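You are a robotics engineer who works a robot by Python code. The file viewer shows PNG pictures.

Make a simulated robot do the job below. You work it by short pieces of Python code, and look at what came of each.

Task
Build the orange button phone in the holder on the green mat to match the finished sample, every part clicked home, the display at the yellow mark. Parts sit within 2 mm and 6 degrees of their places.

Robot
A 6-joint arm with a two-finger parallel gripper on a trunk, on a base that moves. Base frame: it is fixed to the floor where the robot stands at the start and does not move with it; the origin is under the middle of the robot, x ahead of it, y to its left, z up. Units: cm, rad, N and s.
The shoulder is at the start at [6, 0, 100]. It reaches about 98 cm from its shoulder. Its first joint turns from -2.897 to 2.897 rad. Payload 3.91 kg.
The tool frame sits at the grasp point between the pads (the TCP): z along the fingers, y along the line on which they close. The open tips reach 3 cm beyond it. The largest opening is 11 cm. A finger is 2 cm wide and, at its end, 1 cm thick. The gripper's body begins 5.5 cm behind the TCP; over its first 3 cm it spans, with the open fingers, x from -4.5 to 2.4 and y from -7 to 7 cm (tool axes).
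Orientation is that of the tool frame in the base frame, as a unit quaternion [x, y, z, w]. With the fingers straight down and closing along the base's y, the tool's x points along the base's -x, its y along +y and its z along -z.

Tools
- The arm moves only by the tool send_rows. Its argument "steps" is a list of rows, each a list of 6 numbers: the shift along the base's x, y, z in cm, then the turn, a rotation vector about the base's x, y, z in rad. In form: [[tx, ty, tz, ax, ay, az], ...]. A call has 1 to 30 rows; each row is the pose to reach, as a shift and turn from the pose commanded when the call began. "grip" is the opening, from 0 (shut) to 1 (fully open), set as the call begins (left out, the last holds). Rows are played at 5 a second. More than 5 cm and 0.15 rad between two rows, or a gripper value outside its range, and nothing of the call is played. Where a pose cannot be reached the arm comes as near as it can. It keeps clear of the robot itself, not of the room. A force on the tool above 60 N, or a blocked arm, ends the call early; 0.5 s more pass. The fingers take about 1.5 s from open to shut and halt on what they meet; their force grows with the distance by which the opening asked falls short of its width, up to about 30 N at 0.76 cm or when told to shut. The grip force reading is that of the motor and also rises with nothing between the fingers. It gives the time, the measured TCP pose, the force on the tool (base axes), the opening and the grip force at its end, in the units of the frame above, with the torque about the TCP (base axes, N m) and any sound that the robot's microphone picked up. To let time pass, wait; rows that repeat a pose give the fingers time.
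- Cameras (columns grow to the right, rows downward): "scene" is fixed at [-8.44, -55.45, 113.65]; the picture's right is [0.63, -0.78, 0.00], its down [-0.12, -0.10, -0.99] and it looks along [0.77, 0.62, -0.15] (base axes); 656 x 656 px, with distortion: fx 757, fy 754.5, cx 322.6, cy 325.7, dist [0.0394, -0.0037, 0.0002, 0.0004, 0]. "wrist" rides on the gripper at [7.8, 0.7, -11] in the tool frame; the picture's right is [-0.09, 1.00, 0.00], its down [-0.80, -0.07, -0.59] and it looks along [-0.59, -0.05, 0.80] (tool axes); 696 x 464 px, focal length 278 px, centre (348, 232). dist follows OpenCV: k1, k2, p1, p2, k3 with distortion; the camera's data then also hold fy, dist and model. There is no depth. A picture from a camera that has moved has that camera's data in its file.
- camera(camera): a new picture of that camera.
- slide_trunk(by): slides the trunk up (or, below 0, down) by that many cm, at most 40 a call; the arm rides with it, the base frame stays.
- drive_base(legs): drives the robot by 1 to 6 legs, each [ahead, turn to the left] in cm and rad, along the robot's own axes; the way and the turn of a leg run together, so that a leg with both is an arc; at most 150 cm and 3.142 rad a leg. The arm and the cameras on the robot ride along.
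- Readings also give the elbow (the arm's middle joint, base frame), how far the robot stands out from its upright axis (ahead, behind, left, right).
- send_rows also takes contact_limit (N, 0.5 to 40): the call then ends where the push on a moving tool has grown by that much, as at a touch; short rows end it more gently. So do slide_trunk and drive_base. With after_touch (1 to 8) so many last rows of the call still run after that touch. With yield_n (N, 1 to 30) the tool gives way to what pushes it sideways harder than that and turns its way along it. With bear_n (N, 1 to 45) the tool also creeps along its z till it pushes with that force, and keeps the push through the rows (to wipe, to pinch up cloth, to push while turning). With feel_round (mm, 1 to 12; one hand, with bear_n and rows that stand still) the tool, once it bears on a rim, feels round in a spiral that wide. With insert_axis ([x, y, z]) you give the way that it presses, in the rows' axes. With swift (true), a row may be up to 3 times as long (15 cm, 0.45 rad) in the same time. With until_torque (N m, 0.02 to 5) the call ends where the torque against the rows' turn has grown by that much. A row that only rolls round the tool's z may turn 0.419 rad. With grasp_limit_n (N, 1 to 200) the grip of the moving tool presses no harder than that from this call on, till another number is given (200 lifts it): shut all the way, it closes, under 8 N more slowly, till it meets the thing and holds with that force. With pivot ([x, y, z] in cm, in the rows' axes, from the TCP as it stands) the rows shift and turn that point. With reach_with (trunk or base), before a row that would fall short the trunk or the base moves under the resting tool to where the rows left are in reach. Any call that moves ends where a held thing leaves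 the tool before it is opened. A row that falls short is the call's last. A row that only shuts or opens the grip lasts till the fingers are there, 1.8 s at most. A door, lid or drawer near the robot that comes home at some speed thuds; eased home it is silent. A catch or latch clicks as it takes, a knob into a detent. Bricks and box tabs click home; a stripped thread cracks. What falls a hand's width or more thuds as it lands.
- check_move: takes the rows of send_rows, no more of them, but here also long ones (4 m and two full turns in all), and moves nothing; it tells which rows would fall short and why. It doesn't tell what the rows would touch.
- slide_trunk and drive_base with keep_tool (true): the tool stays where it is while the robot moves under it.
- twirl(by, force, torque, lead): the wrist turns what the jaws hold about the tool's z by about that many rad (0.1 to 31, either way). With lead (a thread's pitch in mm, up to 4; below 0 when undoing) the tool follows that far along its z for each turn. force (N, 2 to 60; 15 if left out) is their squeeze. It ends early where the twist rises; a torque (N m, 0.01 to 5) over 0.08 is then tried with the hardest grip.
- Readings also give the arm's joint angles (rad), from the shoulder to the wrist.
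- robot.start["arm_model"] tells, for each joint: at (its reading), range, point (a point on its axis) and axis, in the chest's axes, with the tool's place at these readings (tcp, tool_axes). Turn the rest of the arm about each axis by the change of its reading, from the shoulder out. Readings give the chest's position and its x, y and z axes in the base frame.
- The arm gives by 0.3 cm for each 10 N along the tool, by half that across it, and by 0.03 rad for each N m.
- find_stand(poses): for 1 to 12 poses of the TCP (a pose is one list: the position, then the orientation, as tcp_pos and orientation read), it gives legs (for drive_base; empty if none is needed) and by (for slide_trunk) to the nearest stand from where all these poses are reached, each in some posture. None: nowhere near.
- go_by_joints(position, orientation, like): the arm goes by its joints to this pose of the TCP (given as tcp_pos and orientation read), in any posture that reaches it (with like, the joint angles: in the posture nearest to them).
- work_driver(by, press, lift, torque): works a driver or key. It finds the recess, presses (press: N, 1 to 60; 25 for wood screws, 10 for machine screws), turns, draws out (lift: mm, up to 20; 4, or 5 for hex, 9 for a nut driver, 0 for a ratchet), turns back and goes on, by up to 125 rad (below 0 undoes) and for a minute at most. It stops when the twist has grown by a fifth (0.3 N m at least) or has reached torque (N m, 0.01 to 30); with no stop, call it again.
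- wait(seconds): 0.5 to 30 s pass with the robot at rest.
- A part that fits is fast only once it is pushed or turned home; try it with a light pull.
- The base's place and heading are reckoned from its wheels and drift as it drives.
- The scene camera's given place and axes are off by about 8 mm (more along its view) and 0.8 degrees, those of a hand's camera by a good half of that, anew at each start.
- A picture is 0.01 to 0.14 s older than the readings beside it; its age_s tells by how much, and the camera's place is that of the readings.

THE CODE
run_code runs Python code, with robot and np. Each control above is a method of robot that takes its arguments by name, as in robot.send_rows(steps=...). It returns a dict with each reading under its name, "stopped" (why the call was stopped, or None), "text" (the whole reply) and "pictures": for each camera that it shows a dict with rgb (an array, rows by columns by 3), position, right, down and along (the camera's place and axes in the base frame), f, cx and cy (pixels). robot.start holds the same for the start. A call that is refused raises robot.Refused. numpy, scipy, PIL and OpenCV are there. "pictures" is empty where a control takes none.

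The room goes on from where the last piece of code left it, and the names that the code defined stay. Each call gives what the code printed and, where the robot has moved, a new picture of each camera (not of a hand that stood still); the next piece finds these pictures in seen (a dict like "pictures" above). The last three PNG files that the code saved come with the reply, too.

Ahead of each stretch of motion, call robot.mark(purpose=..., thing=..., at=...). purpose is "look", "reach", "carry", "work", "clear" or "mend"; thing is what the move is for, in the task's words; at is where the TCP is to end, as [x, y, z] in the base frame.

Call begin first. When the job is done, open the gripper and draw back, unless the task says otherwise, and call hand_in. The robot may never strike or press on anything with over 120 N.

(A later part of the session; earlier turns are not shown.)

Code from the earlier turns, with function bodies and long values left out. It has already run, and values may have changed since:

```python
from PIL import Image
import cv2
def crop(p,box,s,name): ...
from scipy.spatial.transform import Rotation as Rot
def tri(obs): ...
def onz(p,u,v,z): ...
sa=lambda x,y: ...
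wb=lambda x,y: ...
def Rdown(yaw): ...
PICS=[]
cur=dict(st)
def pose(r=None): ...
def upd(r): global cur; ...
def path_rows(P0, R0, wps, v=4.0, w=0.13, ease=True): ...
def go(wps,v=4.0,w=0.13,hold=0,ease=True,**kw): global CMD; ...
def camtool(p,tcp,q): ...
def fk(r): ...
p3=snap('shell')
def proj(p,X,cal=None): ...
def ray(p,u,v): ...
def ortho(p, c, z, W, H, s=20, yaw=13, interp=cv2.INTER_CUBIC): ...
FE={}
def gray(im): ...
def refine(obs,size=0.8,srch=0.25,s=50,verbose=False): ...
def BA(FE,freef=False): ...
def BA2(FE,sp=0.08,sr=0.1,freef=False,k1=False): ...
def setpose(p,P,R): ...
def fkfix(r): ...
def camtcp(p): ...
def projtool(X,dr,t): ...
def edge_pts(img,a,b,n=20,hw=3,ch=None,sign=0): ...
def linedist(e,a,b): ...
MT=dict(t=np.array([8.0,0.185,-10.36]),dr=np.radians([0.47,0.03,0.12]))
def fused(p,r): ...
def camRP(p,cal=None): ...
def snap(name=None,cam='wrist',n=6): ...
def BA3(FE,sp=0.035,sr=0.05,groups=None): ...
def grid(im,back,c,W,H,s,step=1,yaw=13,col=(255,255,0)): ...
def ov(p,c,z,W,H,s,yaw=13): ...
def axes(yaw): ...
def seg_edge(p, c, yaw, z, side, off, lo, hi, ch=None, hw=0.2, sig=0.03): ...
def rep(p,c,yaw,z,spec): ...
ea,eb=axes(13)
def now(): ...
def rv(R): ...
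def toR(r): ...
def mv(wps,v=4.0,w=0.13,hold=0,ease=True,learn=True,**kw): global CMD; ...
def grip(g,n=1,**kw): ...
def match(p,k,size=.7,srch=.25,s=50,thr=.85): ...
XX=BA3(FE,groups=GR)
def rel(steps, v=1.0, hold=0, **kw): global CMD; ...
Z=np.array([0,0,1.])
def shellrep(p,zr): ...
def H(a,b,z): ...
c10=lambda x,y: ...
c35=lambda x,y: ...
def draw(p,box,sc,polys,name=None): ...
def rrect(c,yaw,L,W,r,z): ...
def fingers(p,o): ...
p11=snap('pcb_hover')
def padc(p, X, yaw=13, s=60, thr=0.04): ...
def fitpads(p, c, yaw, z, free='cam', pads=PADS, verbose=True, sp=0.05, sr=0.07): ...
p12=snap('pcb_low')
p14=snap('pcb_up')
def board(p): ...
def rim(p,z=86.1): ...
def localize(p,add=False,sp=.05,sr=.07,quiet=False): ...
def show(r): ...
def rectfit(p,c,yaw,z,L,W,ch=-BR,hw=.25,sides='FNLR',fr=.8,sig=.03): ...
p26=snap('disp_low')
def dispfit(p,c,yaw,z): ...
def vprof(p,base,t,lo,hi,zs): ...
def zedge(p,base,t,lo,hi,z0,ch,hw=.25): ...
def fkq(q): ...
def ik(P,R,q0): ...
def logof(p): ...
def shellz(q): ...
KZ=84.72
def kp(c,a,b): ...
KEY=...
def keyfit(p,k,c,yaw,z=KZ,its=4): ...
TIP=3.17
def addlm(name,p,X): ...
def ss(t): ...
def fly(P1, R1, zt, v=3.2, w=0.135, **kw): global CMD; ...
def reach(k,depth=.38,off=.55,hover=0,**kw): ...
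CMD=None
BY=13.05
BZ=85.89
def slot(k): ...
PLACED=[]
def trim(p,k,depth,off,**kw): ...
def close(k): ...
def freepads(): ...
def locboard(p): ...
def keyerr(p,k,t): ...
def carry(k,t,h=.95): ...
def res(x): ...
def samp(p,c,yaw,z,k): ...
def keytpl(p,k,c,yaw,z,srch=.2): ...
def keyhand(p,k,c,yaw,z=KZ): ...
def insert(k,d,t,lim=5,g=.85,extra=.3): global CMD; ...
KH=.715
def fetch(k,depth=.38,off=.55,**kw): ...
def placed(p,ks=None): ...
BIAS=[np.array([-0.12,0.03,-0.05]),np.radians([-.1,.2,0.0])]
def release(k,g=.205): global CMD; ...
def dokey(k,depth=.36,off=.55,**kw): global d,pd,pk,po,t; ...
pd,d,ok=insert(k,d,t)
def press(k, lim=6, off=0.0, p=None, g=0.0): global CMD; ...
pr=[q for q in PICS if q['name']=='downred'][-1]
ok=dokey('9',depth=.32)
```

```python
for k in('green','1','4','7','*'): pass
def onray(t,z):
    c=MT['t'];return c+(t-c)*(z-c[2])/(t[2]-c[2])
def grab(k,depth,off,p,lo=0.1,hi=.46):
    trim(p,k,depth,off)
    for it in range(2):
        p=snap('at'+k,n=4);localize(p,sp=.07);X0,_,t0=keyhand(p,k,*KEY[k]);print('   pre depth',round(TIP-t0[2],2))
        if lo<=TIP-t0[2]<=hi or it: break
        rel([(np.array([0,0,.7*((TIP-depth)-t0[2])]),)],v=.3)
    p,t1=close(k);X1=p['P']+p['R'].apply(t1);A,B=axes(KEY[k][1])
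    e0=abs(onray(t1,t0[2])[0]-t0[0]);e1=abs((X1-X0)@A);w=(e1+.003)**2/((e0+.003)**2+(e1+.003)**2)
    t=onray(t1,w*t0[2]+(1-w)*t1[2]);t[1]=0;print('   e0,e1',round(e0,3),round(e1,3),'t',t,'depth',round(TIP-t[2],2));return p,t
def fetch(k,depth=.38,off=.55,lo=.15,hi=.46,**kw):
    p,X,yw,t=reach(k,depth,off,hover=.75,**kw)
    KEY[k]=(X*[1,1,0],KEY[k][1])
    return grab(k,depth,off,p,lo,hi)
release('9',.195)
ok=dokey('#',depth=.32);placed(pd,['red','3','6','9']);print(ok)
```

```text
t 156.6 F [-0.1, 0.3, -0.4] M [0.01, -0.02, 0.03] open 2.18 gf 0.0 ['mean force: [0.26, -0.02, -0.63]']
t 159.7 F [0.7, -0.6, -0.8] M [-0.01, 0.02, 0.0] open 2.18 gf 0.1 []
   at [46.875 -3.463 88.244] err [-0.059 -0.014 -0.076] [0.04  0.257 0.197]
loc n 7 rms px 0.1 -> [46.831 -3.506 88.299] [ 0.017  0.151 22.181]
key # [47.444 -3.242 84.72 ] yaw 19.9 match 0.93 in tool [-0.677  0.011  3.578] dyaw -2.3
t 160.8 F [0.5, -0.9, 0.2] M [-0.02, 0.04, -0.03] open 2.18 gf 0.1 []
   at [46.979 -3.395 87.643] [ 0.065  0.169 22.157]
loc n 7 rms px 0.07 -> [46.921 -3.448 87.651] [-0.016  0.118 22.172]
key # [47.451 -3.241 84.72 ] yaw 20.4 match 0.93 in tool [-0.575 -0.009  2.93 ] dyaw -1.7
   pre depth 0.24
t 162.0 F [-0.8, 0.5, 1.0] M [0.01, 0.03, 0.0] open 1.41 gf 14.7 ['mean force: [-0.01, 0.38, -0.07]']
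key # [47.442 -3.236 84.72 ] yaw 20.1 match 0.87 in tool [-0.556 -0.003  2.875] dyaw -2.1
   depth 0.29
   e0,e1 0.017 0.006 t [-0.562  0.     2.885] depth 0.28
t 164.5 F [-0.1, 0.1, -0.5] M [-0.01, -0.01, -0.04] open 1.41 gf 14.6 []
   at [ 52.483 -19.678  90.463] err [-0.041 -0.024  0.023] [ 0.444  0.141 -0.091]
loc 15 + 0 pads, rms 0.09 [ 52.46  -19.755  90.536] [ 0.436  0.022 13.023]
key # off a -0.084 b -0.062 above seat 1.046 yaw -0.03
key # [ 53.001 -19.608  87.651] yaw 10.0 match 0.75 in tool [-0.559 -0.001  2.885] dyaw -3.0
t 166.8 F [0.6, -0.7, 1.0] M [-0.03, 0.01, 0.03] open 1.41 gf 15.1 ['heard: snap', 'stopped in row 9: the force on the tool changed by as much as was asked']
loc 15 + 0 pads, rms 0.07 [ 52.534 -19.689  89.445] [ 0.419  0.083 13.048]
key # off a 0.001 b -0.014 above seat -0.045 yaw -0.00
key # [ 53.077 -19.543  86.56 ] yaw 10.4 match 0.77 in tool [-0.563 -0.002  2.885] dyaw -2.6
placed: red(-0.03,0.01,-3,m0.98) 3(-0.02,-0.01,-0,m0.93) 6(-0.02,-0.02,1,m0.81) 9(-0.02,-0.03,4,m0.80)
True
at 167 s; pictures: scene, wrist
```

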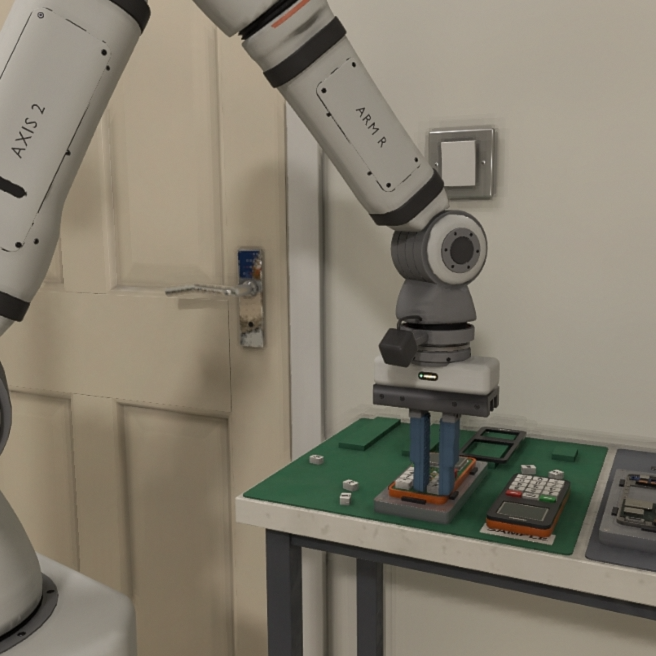

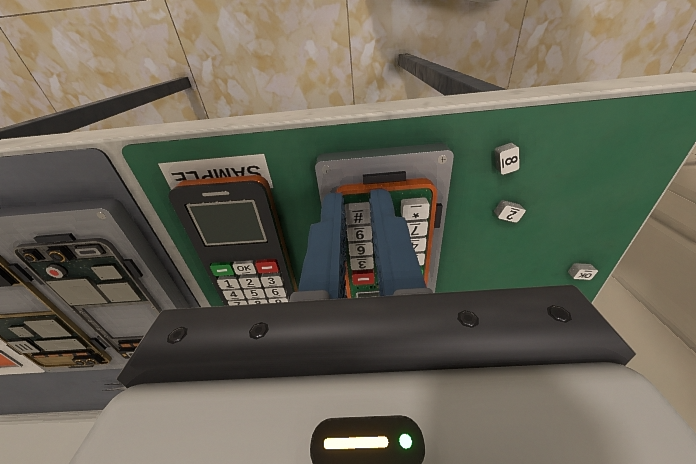

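```python
release('#',.195)
k='OK';pk,t=fetch(k,depth=.20,off=.15,lo=.14,hi=.26)
assert 1.25<cur['opening']<1.5 and TIP-t[2]>.1
po,d,t2=carry(k,t,h=.95);placed(po)
crop(po,(260,90,460,290),5,'a.png')
s=snap('s','scene');crop(s,(385,435,485,515),11,'b.png')
```

```text
t 167.6 F [0.3, -0.1, -0.4] M [0.01, -0.03, -0.02] open 2.17 gf 0.1 ['mean force: [-0.12, -0.09, 0.39]']
t 170.5 F [0.3, -0.7, 0.3] M [-0.01, 0.01, 0.01] open 2.17 gf 0.1 []
   at [57.029 -1.24  88.536] err [ 0.045 -0.006  0.096] [-0.273  0.059  0.244]
loc n 10 rms px 0.11 -> [57.    -1.25  88.545] [-0.252  0.064  3.333]
key OK [57.144 -1.218 84.72 ] yaw 3.4 match 0.94 in tool [-0.15   0.04   3.824] dyaw 0.1
t 171.6 F [-0.1, -0.1, 1.5] M [0.01, 0.03, 0.01] open 2.17 gf 0.1 []
   at [56.992 -1.282 87.626] [-0.232  0.067  3.381]
loc n 8 rms px 0.11 -> [56.931 -1.283 87.687] [-0.264  0.049  3.326]
key OK [57.142 -1.22  84.72 ] yaw 3.3 match 0.92 in tool [-0.218  0.065  2.966] dyaw -0.0
   pre depth 0.2
t 172.8 F [0.1, -0.6, 0.1] M [-0.02, 0.03, -0.01] open 1.38 gf 14.5 ['mean force: [-0.03, -0.06, 0.6]']
key OK [57.183 -1.293 84.72 ] yaw 1.8 match 0.83 in tool [-0.235 -0.006  2.942] dyaw -1.5
   depth 0.23
   e0,e1 0.032 0.037 t [-0.244  0.     2.955] depth 0.21
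t 175.1 F [0.2, 0.5, 0.2] M [-0.02, 0.01, 0.0] open 1.38 gf 14.6 []
   at [ 57.338 -16.853  90.537] err [-0.001  0.02   0.027] [-0.105 -0.037  0.229]
loc 23 + 4 pads, rms 0.08 [ 57.319 -16.886  90.564] [-0.078 -0.067 13.286]
key OK off a -0.019 b -0.012 above seat 1.004 yaw 0.24
key OK [ 57.558 -16.84   87.609] yaw 11.3 match 0.85 in tool [-0.24  -0.006  2.955] dyaw -2.0
placed: green(0.17,0.24,101,m0.32) 1(-0.01,0.00,-1,m0.92) 4(-0.01,-0.00,1,m0.98) 7(-0.01,-0.01,1,m0.97) *(-0.01,-0.00,-2,m0.95) red(0.19,0.12,-6,m0.26) 3(-0.01,-0.00,0,m0.94) 6(-0.01,-0.00,-2,m0.98) 9(-0.00,-0.01,2,m0.98) #(-0.01,0.00,-2,m0.95)
at 175 s; pictures: scene, wrist, a.png, b.png
```

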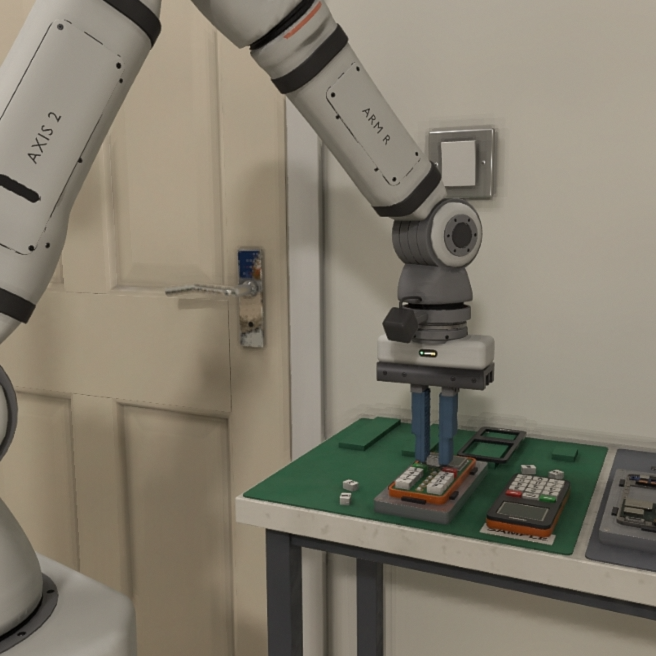

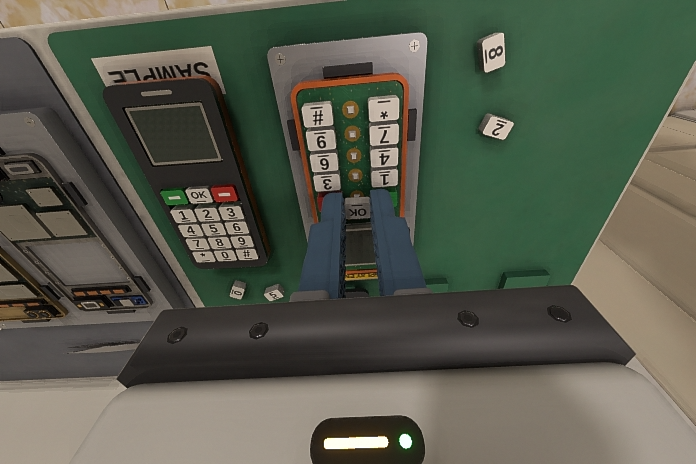

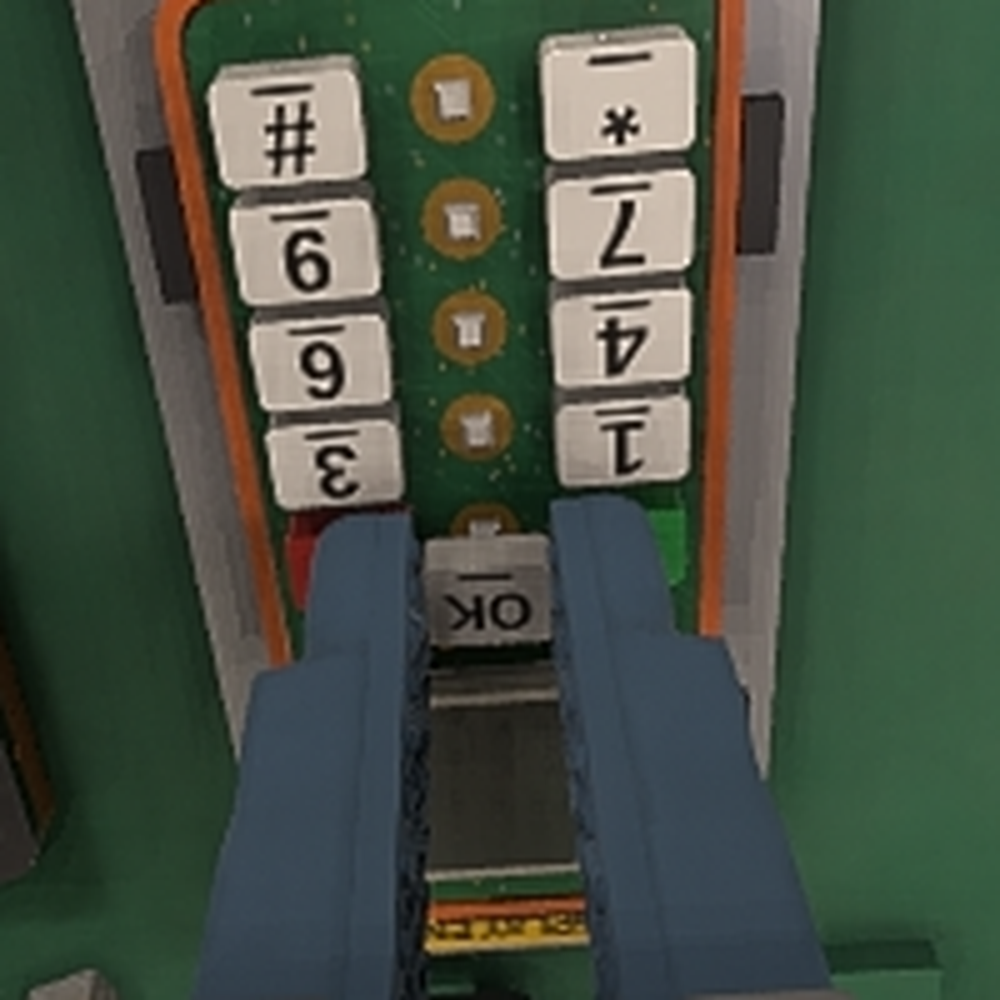

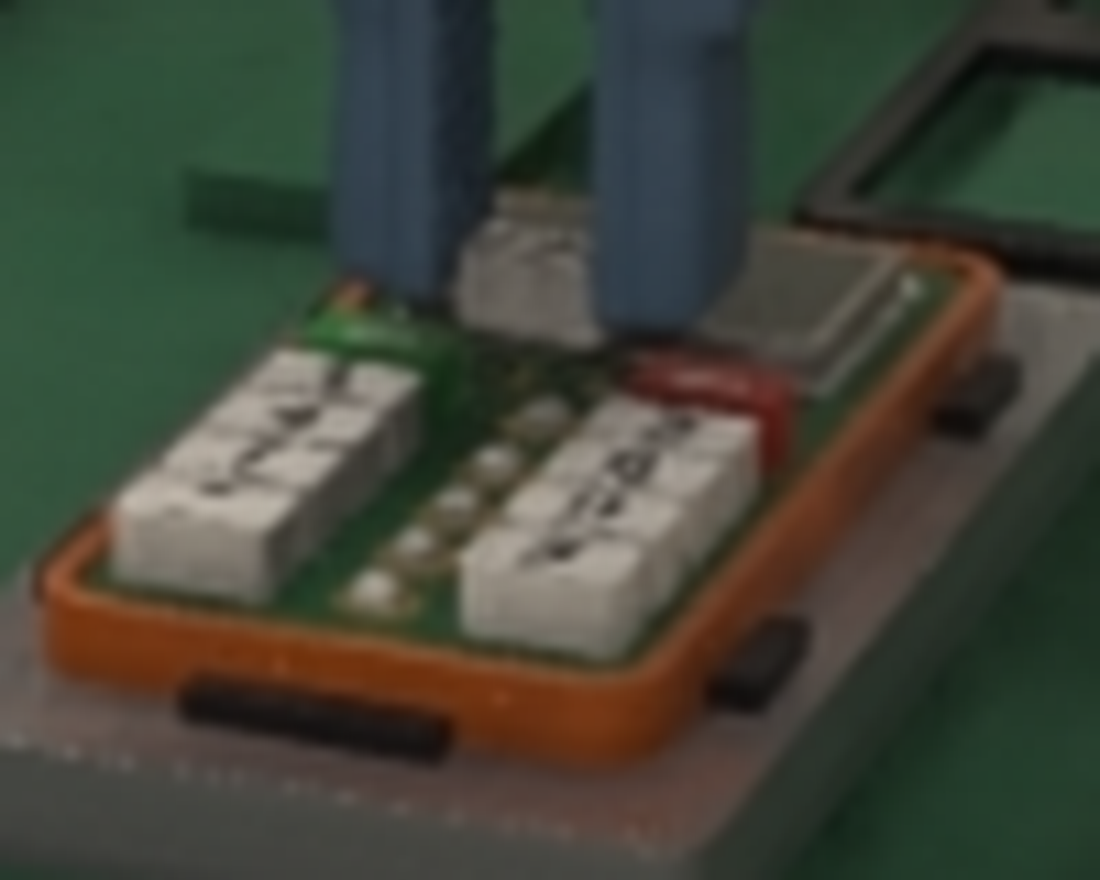

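```python
for kk in('3','6','9','#'):
    c,y,sc=keytpl(po,kk,slot(kk),BY,BZ+KH-.01,.1);addlm('P'+kk,po,c+(BZ+KH-.01)*Z)
def lower(k,d,t):
    dep=TIP-t[2];d2=d+dep*Z
    return insert(k,d2,t,lim=2.5,extra=.15)
pd,d,ok=lower(k,d,t);print('tips above key tops',pd['P'][2]-TIP-BZ-KH)
```

```text
t 177.4 F [-0.3, -0.5, 1.0] M [0.03, 0.0, 0.02] open 1.38 gf 15.0 ['stopped in row 9: the force on the tool changed by as much as was asked']
loc 25 + 4 pads, rms 0.1 [ 57.367 -16.88   89.786] [-0.057 -0.045 13.267]
key OK off a 0.028 b -0.015 above seat 0.226 yaw 0.22
key OK [ 57.606 -16.833  86.831] yaw 11.4 match 0.86 in tool [-0.241 -0.006  2.955] dyaw -1.9
tips above key tops 0.010582157556715432
at 177 s; pictures: scene, wrist
```

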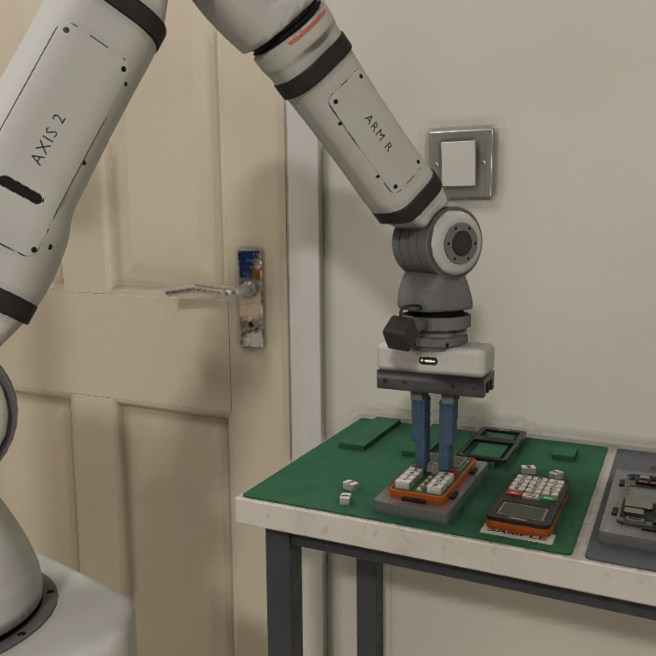

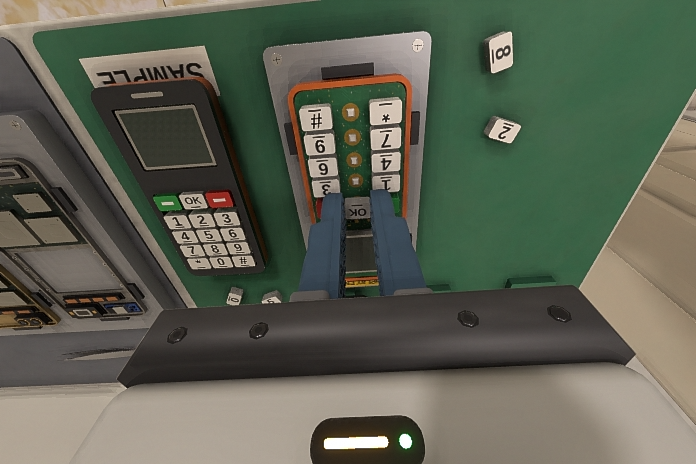

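```python
def drop(k):
    robot.mark(purpose='clear',thing='key '+k,at=[float(a) for a in now()[0]+[0,0,.45]])
    r=grip(.175,1);PLACED.append(k)
    p=snap('rel'+k,n=4);locboard(p)
    c,y,sc=keytpl(p,k,slot(k),BY,BZ+KH+.11,.2);d=c-slot(k);print('loose key (taken 1.2 mm proud): a %.3f b %.3f yaw %.1f match %.2f'%(d@ea,d@eb,y-BY,sc));return p,d
p,dd=drop('OK');crop(p,(300,150,420,260),8,'a.png')
```

```text
t 177.9 F [0.9, 0.1, 0.7] M [0.04, -0.02, 0.03] open 1.86 gf 0.1 ['mean force: [0.25, -0.24, 0.73]']
loc 24 + 4 pads, rms 0.08 [ 57.305 -16.948  89.785] [-0.068 -0.059 13.28 ]
loose key (taken 1.2 mm proud): a -0.010 b -0.008 yaw 0.4 match 0.95
at 178 s; pictures: scene, wrist, a.png
```

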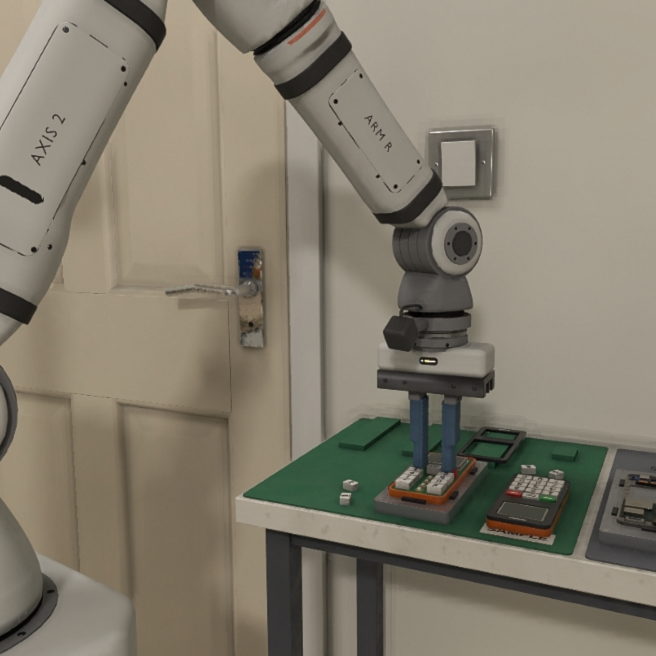

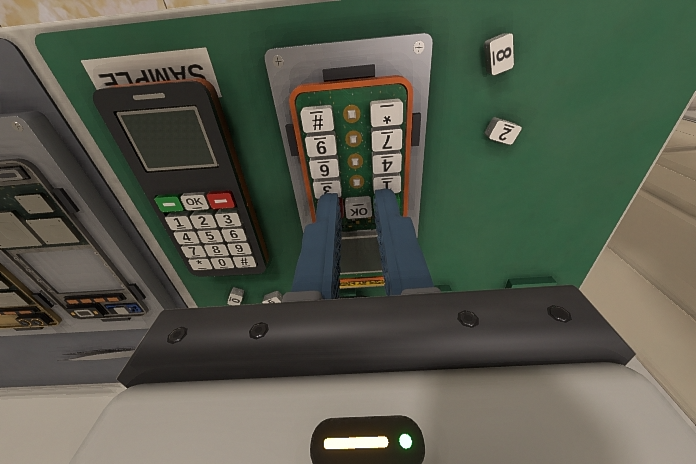

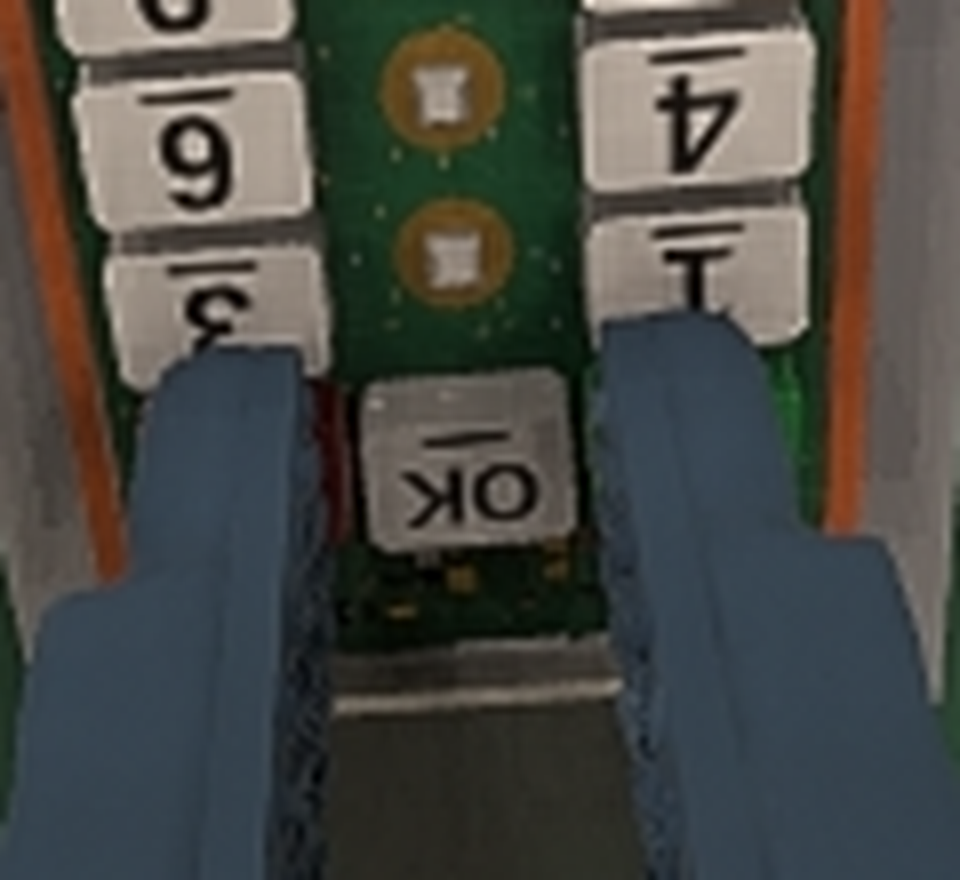

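```python
def press(k,lim=6,off=0.0,p=None):
    global CMD
    P=p['P'];A,B=axes(BY);T=slot(k)-off*A+(BZ+KH+TIP)*Z
    robot.mark(purpose='work',thing='key '+k,at=[float(a) for a in T])
    d=T+.5*Z-P
    r=rel([(d,)],v=.7,ease=False);h=now()[0][2]-T[2]
    rows=[[0,0,-z,0,0,0] for z in np.r_[.02,np.arange(.12,h+.45,.11)]]+[[0,0,.3,0,0,0],[0,0,.6,0,0,0]]
    r=upd(robot.send_rows(steps=[[float(a) for a in x] for x in rows],grip=0.0,grasp_limit_n=200,contact_limit=lim,after_touch=2));CMD=None
    print('   at',now()[0]);return 'snap' in r['text']
ok=press('OK',p=p,off=.1);print(ok)
s=snap('s','scene');crop(s,(385,435,485,515),11,'b.png')
```

```text
t 178.4 F [-0.8, -0.3, -0.2] M [0.01, 0.0, 0.01] open 1.88 gf 0.1 []
   at [ 57.36  -16.719  90.294] [-0.09   0.01  13.279]
t 181.6 F [-0.1, 0.0, -0.4] M [-0.02, 0.02, 0.0] open 0.0 gf 23.7 ['a touch in row 8; it went on from row 10', 'heard: snap']
   at [ 57.428 -16.645  91.185]
True
at 182 s; pictures: scene, wrist, b.png
```

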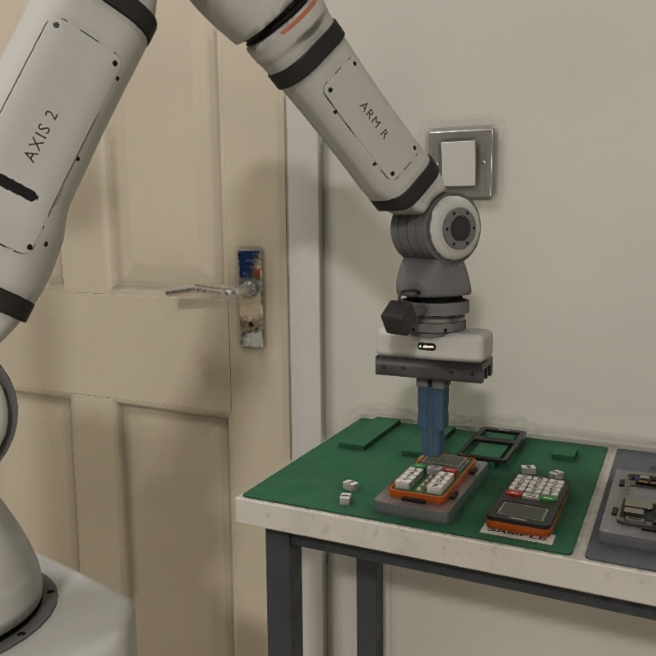

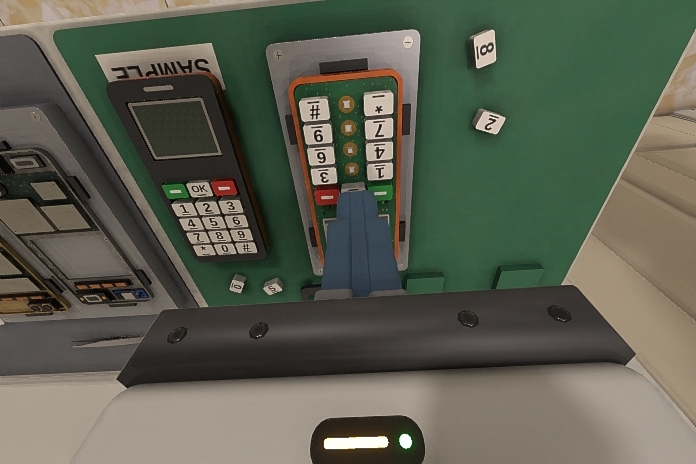

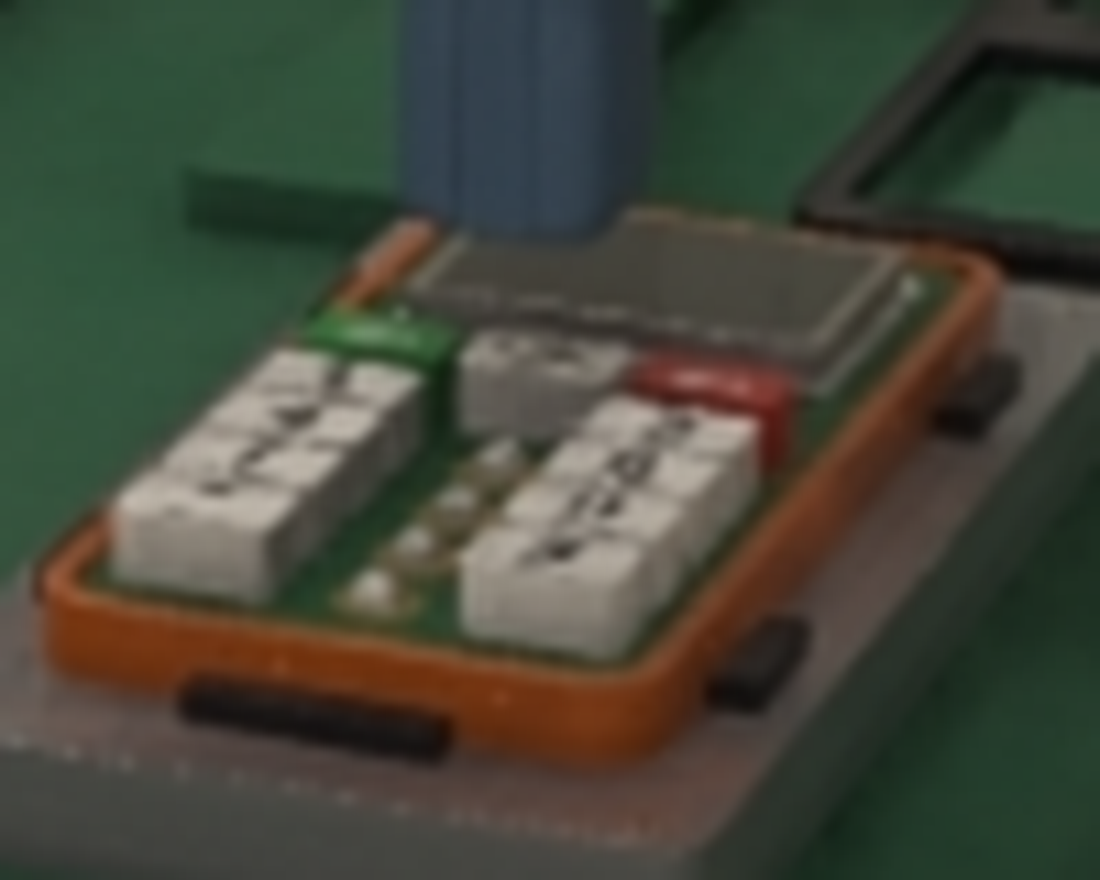

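```python
def fly(P1,R1,zt,v=3.2,w=.135,**kw):
    global CMD
    if CMD is None:
        P,R=now();CMD=(P-BIAS[0],Rot.from_rotvec(-BIAS[1])*R)
    P0,R0=CMD;tgt=np.array(P1,float);Rt=toR(R1);P1=tgt-BIAS[0];R1=Rot.from_rotvec(-BIAS[1])*Rt
    rvv=(R1*R0.inv()).as_rotvec()
    n=int(np.ceil(max(np.linalg.norm((P1-P0)[:2])/v*1.3,np.linalg.norm(rvv)/w+1.6,3)))
    sp=np.ones(n);sp[0]=.45;sp[-1]=.35
    if n>4: sp[-2]=.8;sp[1]=.9
    high=P0[2]>zt-.25
    if high: zt=max(zt,P0[2])
    hs=np.r_[[] if high else [0,0],np.cumsum(sp)/sp.sum()];nd=3 if zt-P1[2]>1.2 else 1;hs=np.r_[hs,np.ones(nd)]
    zs=np.full(len(hs),float(zt))
    if not high: zs[0]=P0[2]+.35*(zt-P0[2]);zs[1]=P0[2]+.8*(zt-P0[2])
    fr=[.12,.5,.85,1] if nd==3 else [.45,1];zs[-len(fr):]=zt+np.array(fr)*(P1[2]-zt)
    rows=[[float(a) for a in np.r_[(P1-P0)[:2]*h,z-P0[2],rvv*h]] for h,z in zip(hs,zs)]
    r=upd(robot.send_rows(steps=rows,**kw));CMD=(P1,R1) if not r['stopped'] else None
    P,R=now();print('   at',P,'err',P-tgt,np.degrees((R*Rt.inv()).as_rotvec()));return r
def midkey(k,**kw):
    global pk,po,pd,t,d
    pk,t=fetch(k,depth=.20,off=.15,lo=.14,hi=.26,grip=.2,grasp_limit_n=14,**kw)
    assert 1.25<cur['opening']<1.5 and TIP-t[2]>.1
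    po,d,t2=carry(k,t,h=.95)
    assert abs(t2[0]-t[0])<.04 and np.linalg.norm(d[:2])<.35,'key moved'
    pd,d,ok=lower(k,d,t);print('tips above key tops',round(pd['P'][2]-TIP-BZ-KH,3))
midkey('2');placed(pd,['OK'])
```

```text
t 183.5 F [0.5, 0.1, 0.0] M [0.01, 0.0, -0.01] open 2.23 gf 0.0 []
   at [52.634 -9.524 88.478] err [ 0.049 -0.083  0.038] [-0.073  0.188  0.161]
loc n 13 rms px 0.05 -> [52.654 -9.559 88.504] [-0.031  0.14  -6.43 ]
key 2 [52.735 -9.462 84.72 ] yaw -6.8 match 0.91 in tool [-0.079  0.108  3.784] dyaw -0.4
t 184.5 F [-0.2, 0.5, -0.2] M [0.01, -0.01, -0.02] open 2.23 gf 0.1 []
   at [52.64  -9.505 87.714] [-0.074  0.188 -6.442]
loc n 12 rms px 0.04 -> [52.635 -9.505 87.784] [-0.019  0.147 -6.425]
key 2 [52.735 -9.458 84.72 ] yaw -7.7 match 0.89 in tool [-0.102  0.058  3.064] dyaw -1.2
   pre depth 0.11
t 185.0 F [0.1, 0.5, -0.7] M [-0.01, 0.04, 0.02] open 2.23 gf 0.2 []
   at [52.664 -9.449 87.705] [-0.082  0.149 -6.442]
loc n 12 rms px 0.07 -> [52.617 -9.478 87.76 ] [-0.021  0.128 -6.422]
key 2 [52.74  -9.466 84.72 ] yaw -7.2 match 0.89 in tool [-0.128  0.027  3.04 ] dyaw -0.8
   pre depth 0.13
t 186.2 F [-0.1, -0.9, 0.6] M [-0.01, -0.01, -0.03] open 1.36 gf 14.6 ['mean force: [-0.13, 0.18, 0.05]']
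key 2 [52.707 -9.533 84.72 ] yaw -6.9 match 0.87 in tool [-0.096  0.003  2.944] dyaw -0.0
   depth 0.23
   e0,e1 0.026 0.026 t [-0.124  0.     2.991] depth 0.18
t 188.2 F [-0.4, 0.4, -0.5] M [0.02, 0.01, -0.06] open 1.36 gf 14.3 []
   at [ 56.236 -17.299  90.721] err [ 0.145 -0.137  0.175] [-0.226 -0.261  0.   ]
loc 22 + 3 pads, rms 0.07 [ 56.203 -17.329  90.719] [-0.225 -0.312 13.018]
key 2 off a 0.087 b -0.202 above seat 1.123 yaw -0.03
key 2 [ 56.337 -17.304  87.728] yaw 11.4 match 0.89 in tool [-0.121  0.008  2.991] dyaw -1.6
t 190.4 F [0.3, 0.2, 1.1] M [0.04, 0.0, 0.0] open 1.36 gf 14.9 ['stopped in row 9: the force on the tool changed by as much as was asked']
loc 19 + 3 pads, rms 0.06 [ 56.06  -17.167  89.789] [-0.192 -0.259 12.979]
key 2 off a -0.019 b -0.009 above seat 0.193 yaw -0.07
key 2 [ 56.19  -17.141  86.798] yaw 11.4 match 0.89 in tool [-0.121  0.008  2.991] dyaw -1.6
tips above key tops 0.014
placed: OK(-0.01,-0.01,1,m0.74)
at 191 s; pictures: scene, wrist
```

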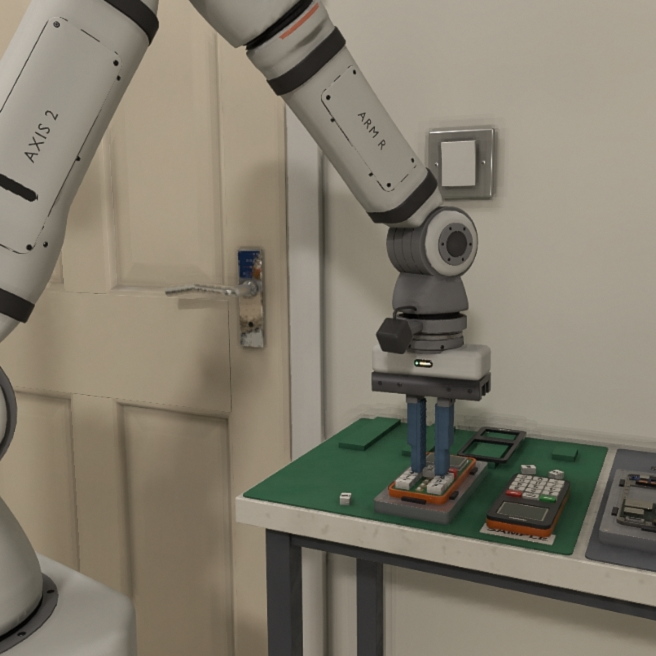

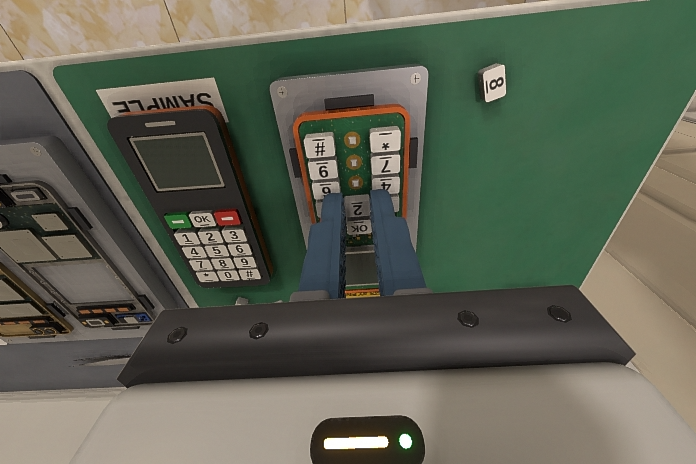

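```python
p,dd=drop('2');assert np.linalg.norm(dd)<.06
ok=press('2',p=p,off=.1);assert ok
k='5';c,y=KEY[k];P,R=now();T=c+88.44*Z
print(robot.check_move(steps=[list(map(float,np.r_[T-P,0,0,np.radians(y-13)]))])['text'])
p,X,yw,t=reach(k,.2,.15,hover=.75,grip=.2,grasp_limit_n=14)
ob=localize(p,sp=.15);print(list(ob),p['P']-p['P0']);X,yw,t=keyhand(p,k,*KEY[k]);placed(p)
```

```text
t 191.1 F [0.2, 0.4, 1.3] M [0.0, 0.03, -0.01] open 1.89 gf 0.1 ['mean force: [0.3, -0.14, 0.68]']
loc 19 + 3 pads, rms 0.07 [ 56.071 -17.178  89.788] [-0.187 -0.257 12.982]
loose key (taken 1.2 mm proud): a -0.004 b -0.022 yaw -0.0 match 0.95
t 191.8 F [-0.4, -0.5, -1.1] M [0.01, 0.05, -0.02] open 1.88 gf 0.0 []
   at [ 56.196 -17.106  90.255] [-0.273 -0.27  13.011]
t 194.7 F [-0.9, -0.1, -0.4] M [0.01, -0.04, 0.05] open 0.0 gf 23.7 ['a touch in row 8; it went on from row 10', 'heard: snap']
   at [ 56.083 -17.071  91.156]
every row is in reach
t 200.2 F [0.1, 0.0, 0.0] M [0.01, 0.0, -0.02] open 2.19 gf 0.2 []
   at [ 69.028 -22.213  88.506] err [ 0.089 -0.012  0.066] [ 0.367 -0.524 -0.234]
loc n 3 rms px 0.17 -> [ 69.131 -22.236  88.562] [   0.809    0.309 -145.47 ]
key 5 [ 68.798 -22.275  84.72 ] yaw -146.1 match 0.96 in tool [-0.341 -0.154  3.839] dyaw -0.6
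loc n 3 rms px 0.16 -> [ 69.139 -22.233  88.572] [   0.808    0.3   -145.462]
['k5', 'lab', 's0'] [0.103 0.044 0.069]
key 5 [ 68.801 -22.276  84.72 ] yaw -146.1 match 0.96 in tool [-0.346 -0.154  3.848] dyaw -0.6
placed: green(-0.03,0.01,-1,m0.94) 1(-0.09,0.01,13,m0.31) 4(-0.03,-0.29,-19,m0.62) 7(-0.04,-0.08,-2,m0.47) *(-0.08,-0.32,50,m0.39) red(-0.07,-0.10,2,m0.35) 3(0.11,0.05,1,m-0.04) 6(0.08,-0.18,5,m0.12) 9(0.16,0.31,-6,m0.06) #(0.24,-0.08,-5,m0.36) OK(-0.19,0.01,23,m0.29) 2(0.06,-0.11,-6,m-0.06)
at 200 s; pictures: scene, wrist
```

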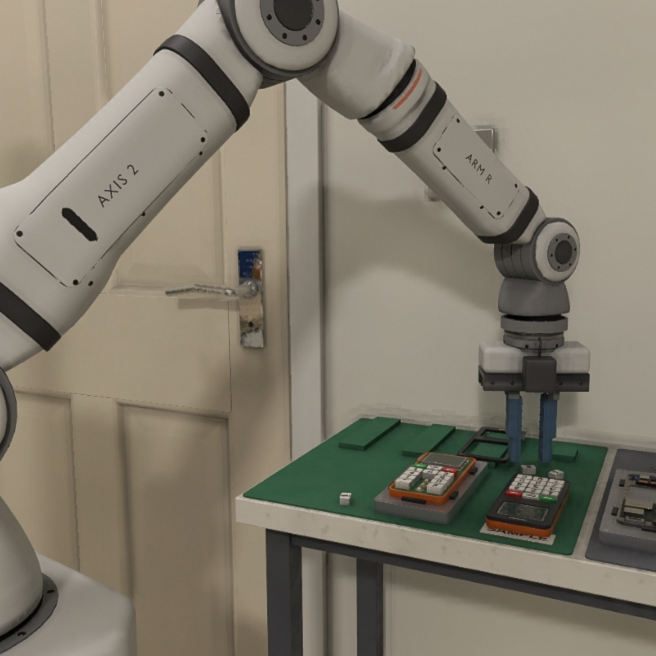

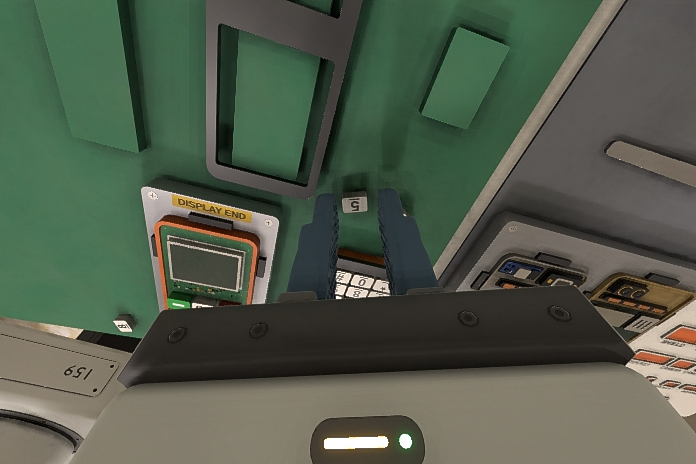

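```python
p5k=p;pred=[q for q in PICS if q['name']=='prered'][-1]
cF=np.array([73.4,-15.3,0])
for z in (85.0,85.05,85.1):
    print(z,[(q['name'],[np.round(v,2) for v in rectfit(q,cF,13,z,12.8,5.8,None,.35,fr=.5)]) for q in (p11,p26)])
def foot(c,yaw,o,off,z):
    A,B=axes(yaw);T=c-off*A+z*Z
    return [([T+a*A+sy*b*B for a,b in((1,o/2),(1,o/2+1),(-1,o/2+1),(-1,o/2))],(0,255,255)) for sy in(-1,1)]
def oover(p,c,z,W,Hh,s,polys):
    im=ov(p,c,z,W,Hh,s);h,w=im.shape[:2]
    for pts,col in polys:
        d=np.array(pts)-c;uv=np.c_[(w-1)/2-d@eb*s,(h-1)/2-d@ea*s];cv2.polylines(im,[np.round(uv*16).astype(np.int32)],True,col,1,cv2.LINE_AA,4)
    return im
c5=KEY['5'][0]
Image.fromarray(np.hstack([oover(q,c5,z,8,8,80,foot(c5,KEY['5'][1],2.19,.15,0)) for q,z in((p26,85.05),(p26,84.72),(p14,85.05))])).save('a.png')
```

```text
85.0 [('pcb_hover', [array([ 73.4 , -15.11,   0.  ]), np.float64(15.64), np.float64(13.34), np.float64(5.96)]), ('disp_low', [array([ 73.37, -15.37,   0.  ]), np.float64(12.83), np.float64(12.82), np.float64(5.26)])]
85.05 [('pcb_hover', [array([ 73.38, -15.09,   0.  ]), np.float64(15.48), np.float64(13.32), np.float64(5.93)]), ('disp_low', [array([ 73.34, -15.37,   0.  ]), np.float64(12.92), np.float64(12.77), np.float64(5.29)])]
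85.1 [('pcb_hover', [array([ 73.37, -15.16,   0.  ]), np.float64(12.75), np.float64(13.28), np.float64(5.73)]), ('disp_low', [array([ 73.31, -15.31,   0.  ]), np.float64(10.28), np.float64(12.73), np.float64(5.48)])]
at 200 s; pictures: a.png
```

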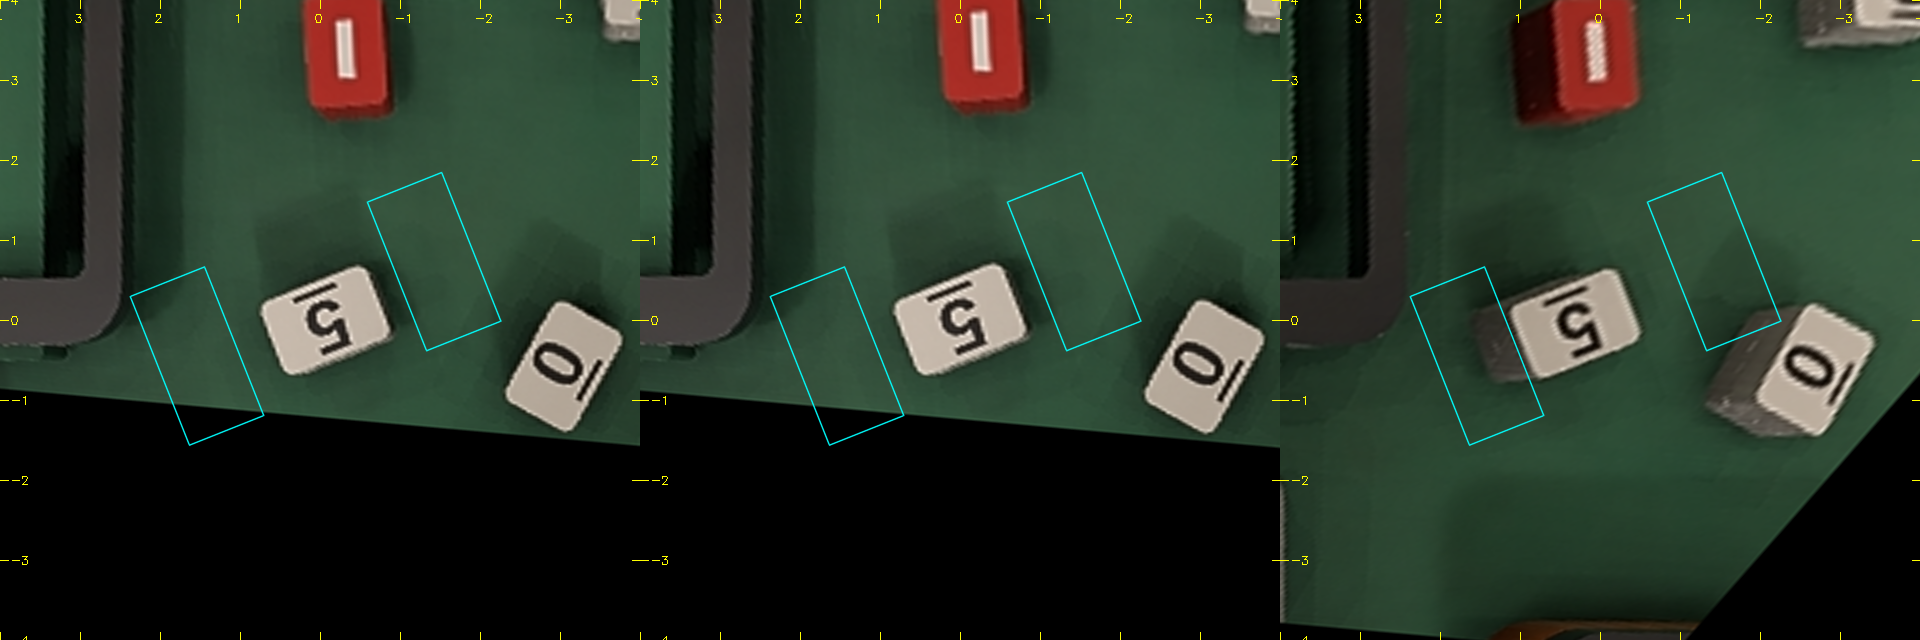

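```python
for n,(a,b) in {'labL':(7.45,1.3),'labR':(7.45,-1.3),'scL2':(7.35,3.2),'scR2':(7.35,-3.2)}.items():
    o=[[q,*proj(q,H(a,b,85.275))] for q in (p12,p14,p3)];sc=refine(o,.8);X=onz(*o[0],85.275);print(n,sc,tri(o)[0]);FE[n]=o;XX[n]=X
addlm('smd',pred,H(1.25,-.1,BZ+.02))
_match=match
def match(p,k,**kw):
    return _match(p,k,thr=.8,**kw)
ob=localize(p5k,sp=.1);print(list(ob),p5k['P']-p5k['P0']);X,yw,t=keyhand(p5k,'5',*KEY['5']);KEY['5']=(X*[1,1,0],KEY['5'][1])
k='5';c,y=KEY[k];A,B=axes(y);T=c+(KZ-.21+TIP)*Z;d=T-p5k['P'];print(d)
r=rel([(d*[1,1,.2],),(d,)],v=.35,grip=.168,contact_limit=3)
p=snap('at5',n=4);ob=localize(p,sp=.1);print(list(ob));X0,_,t0=keyhand(p,k,*KEY[k]);print('pre depth',TIP-t0[2])
crop(p,(260,130,460,290),5,'a.png')
```

```text
labL [0.98, 0.9] [ 64.524 -13.898  85.216]
labR [0.98, 0.86] [ 65.105 -16.418  85.273]
scL2 [0.95, 0.75] [ 63.992 -12.048  85.291]
scR2 [0.92, 0.84] [ 65.44  -18.313  85.242]
loc n 7 rms px 0.12 -> [ 69.168 -22.211  88.614] [   0.805    0.264 -145.431]
['k5', 'scrR', 's0', 's*', 'labL', 'labR', 'scR2'] [0.132 0.066 0.111]
key 5 [ 68.811 -22.268  84.72 ] yaw -146.1 match 0.96 in tool [-0.37  -0.155  3.89 ] dyaw -0.6
[-0.358 -0.057 -0.934]
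t 201.5 F [-0.2, 1.2, 1.0] M [0.02, 0.02, 0.02] open 1.79 gf 0.1 []
   at [ 68.608 -22.351  87.51 ] [   0.764    0.282 -145.49 ]
loc n 4 rms px 0.06 -> [ 68.753 -22.291  87.595] [   0.79     0.254 -145.388]
['scrR', 's0', 'labL', 'labR']
key 5 [ 68.797 -22.25   84.72 ] yaw -145.2 match 0.97 in tool [ 0.029 -0.009  2.875] dyaw 0.2
pre depth 0.2947165870822106
at 202 s; pictures: scene, wrist, a.png
```

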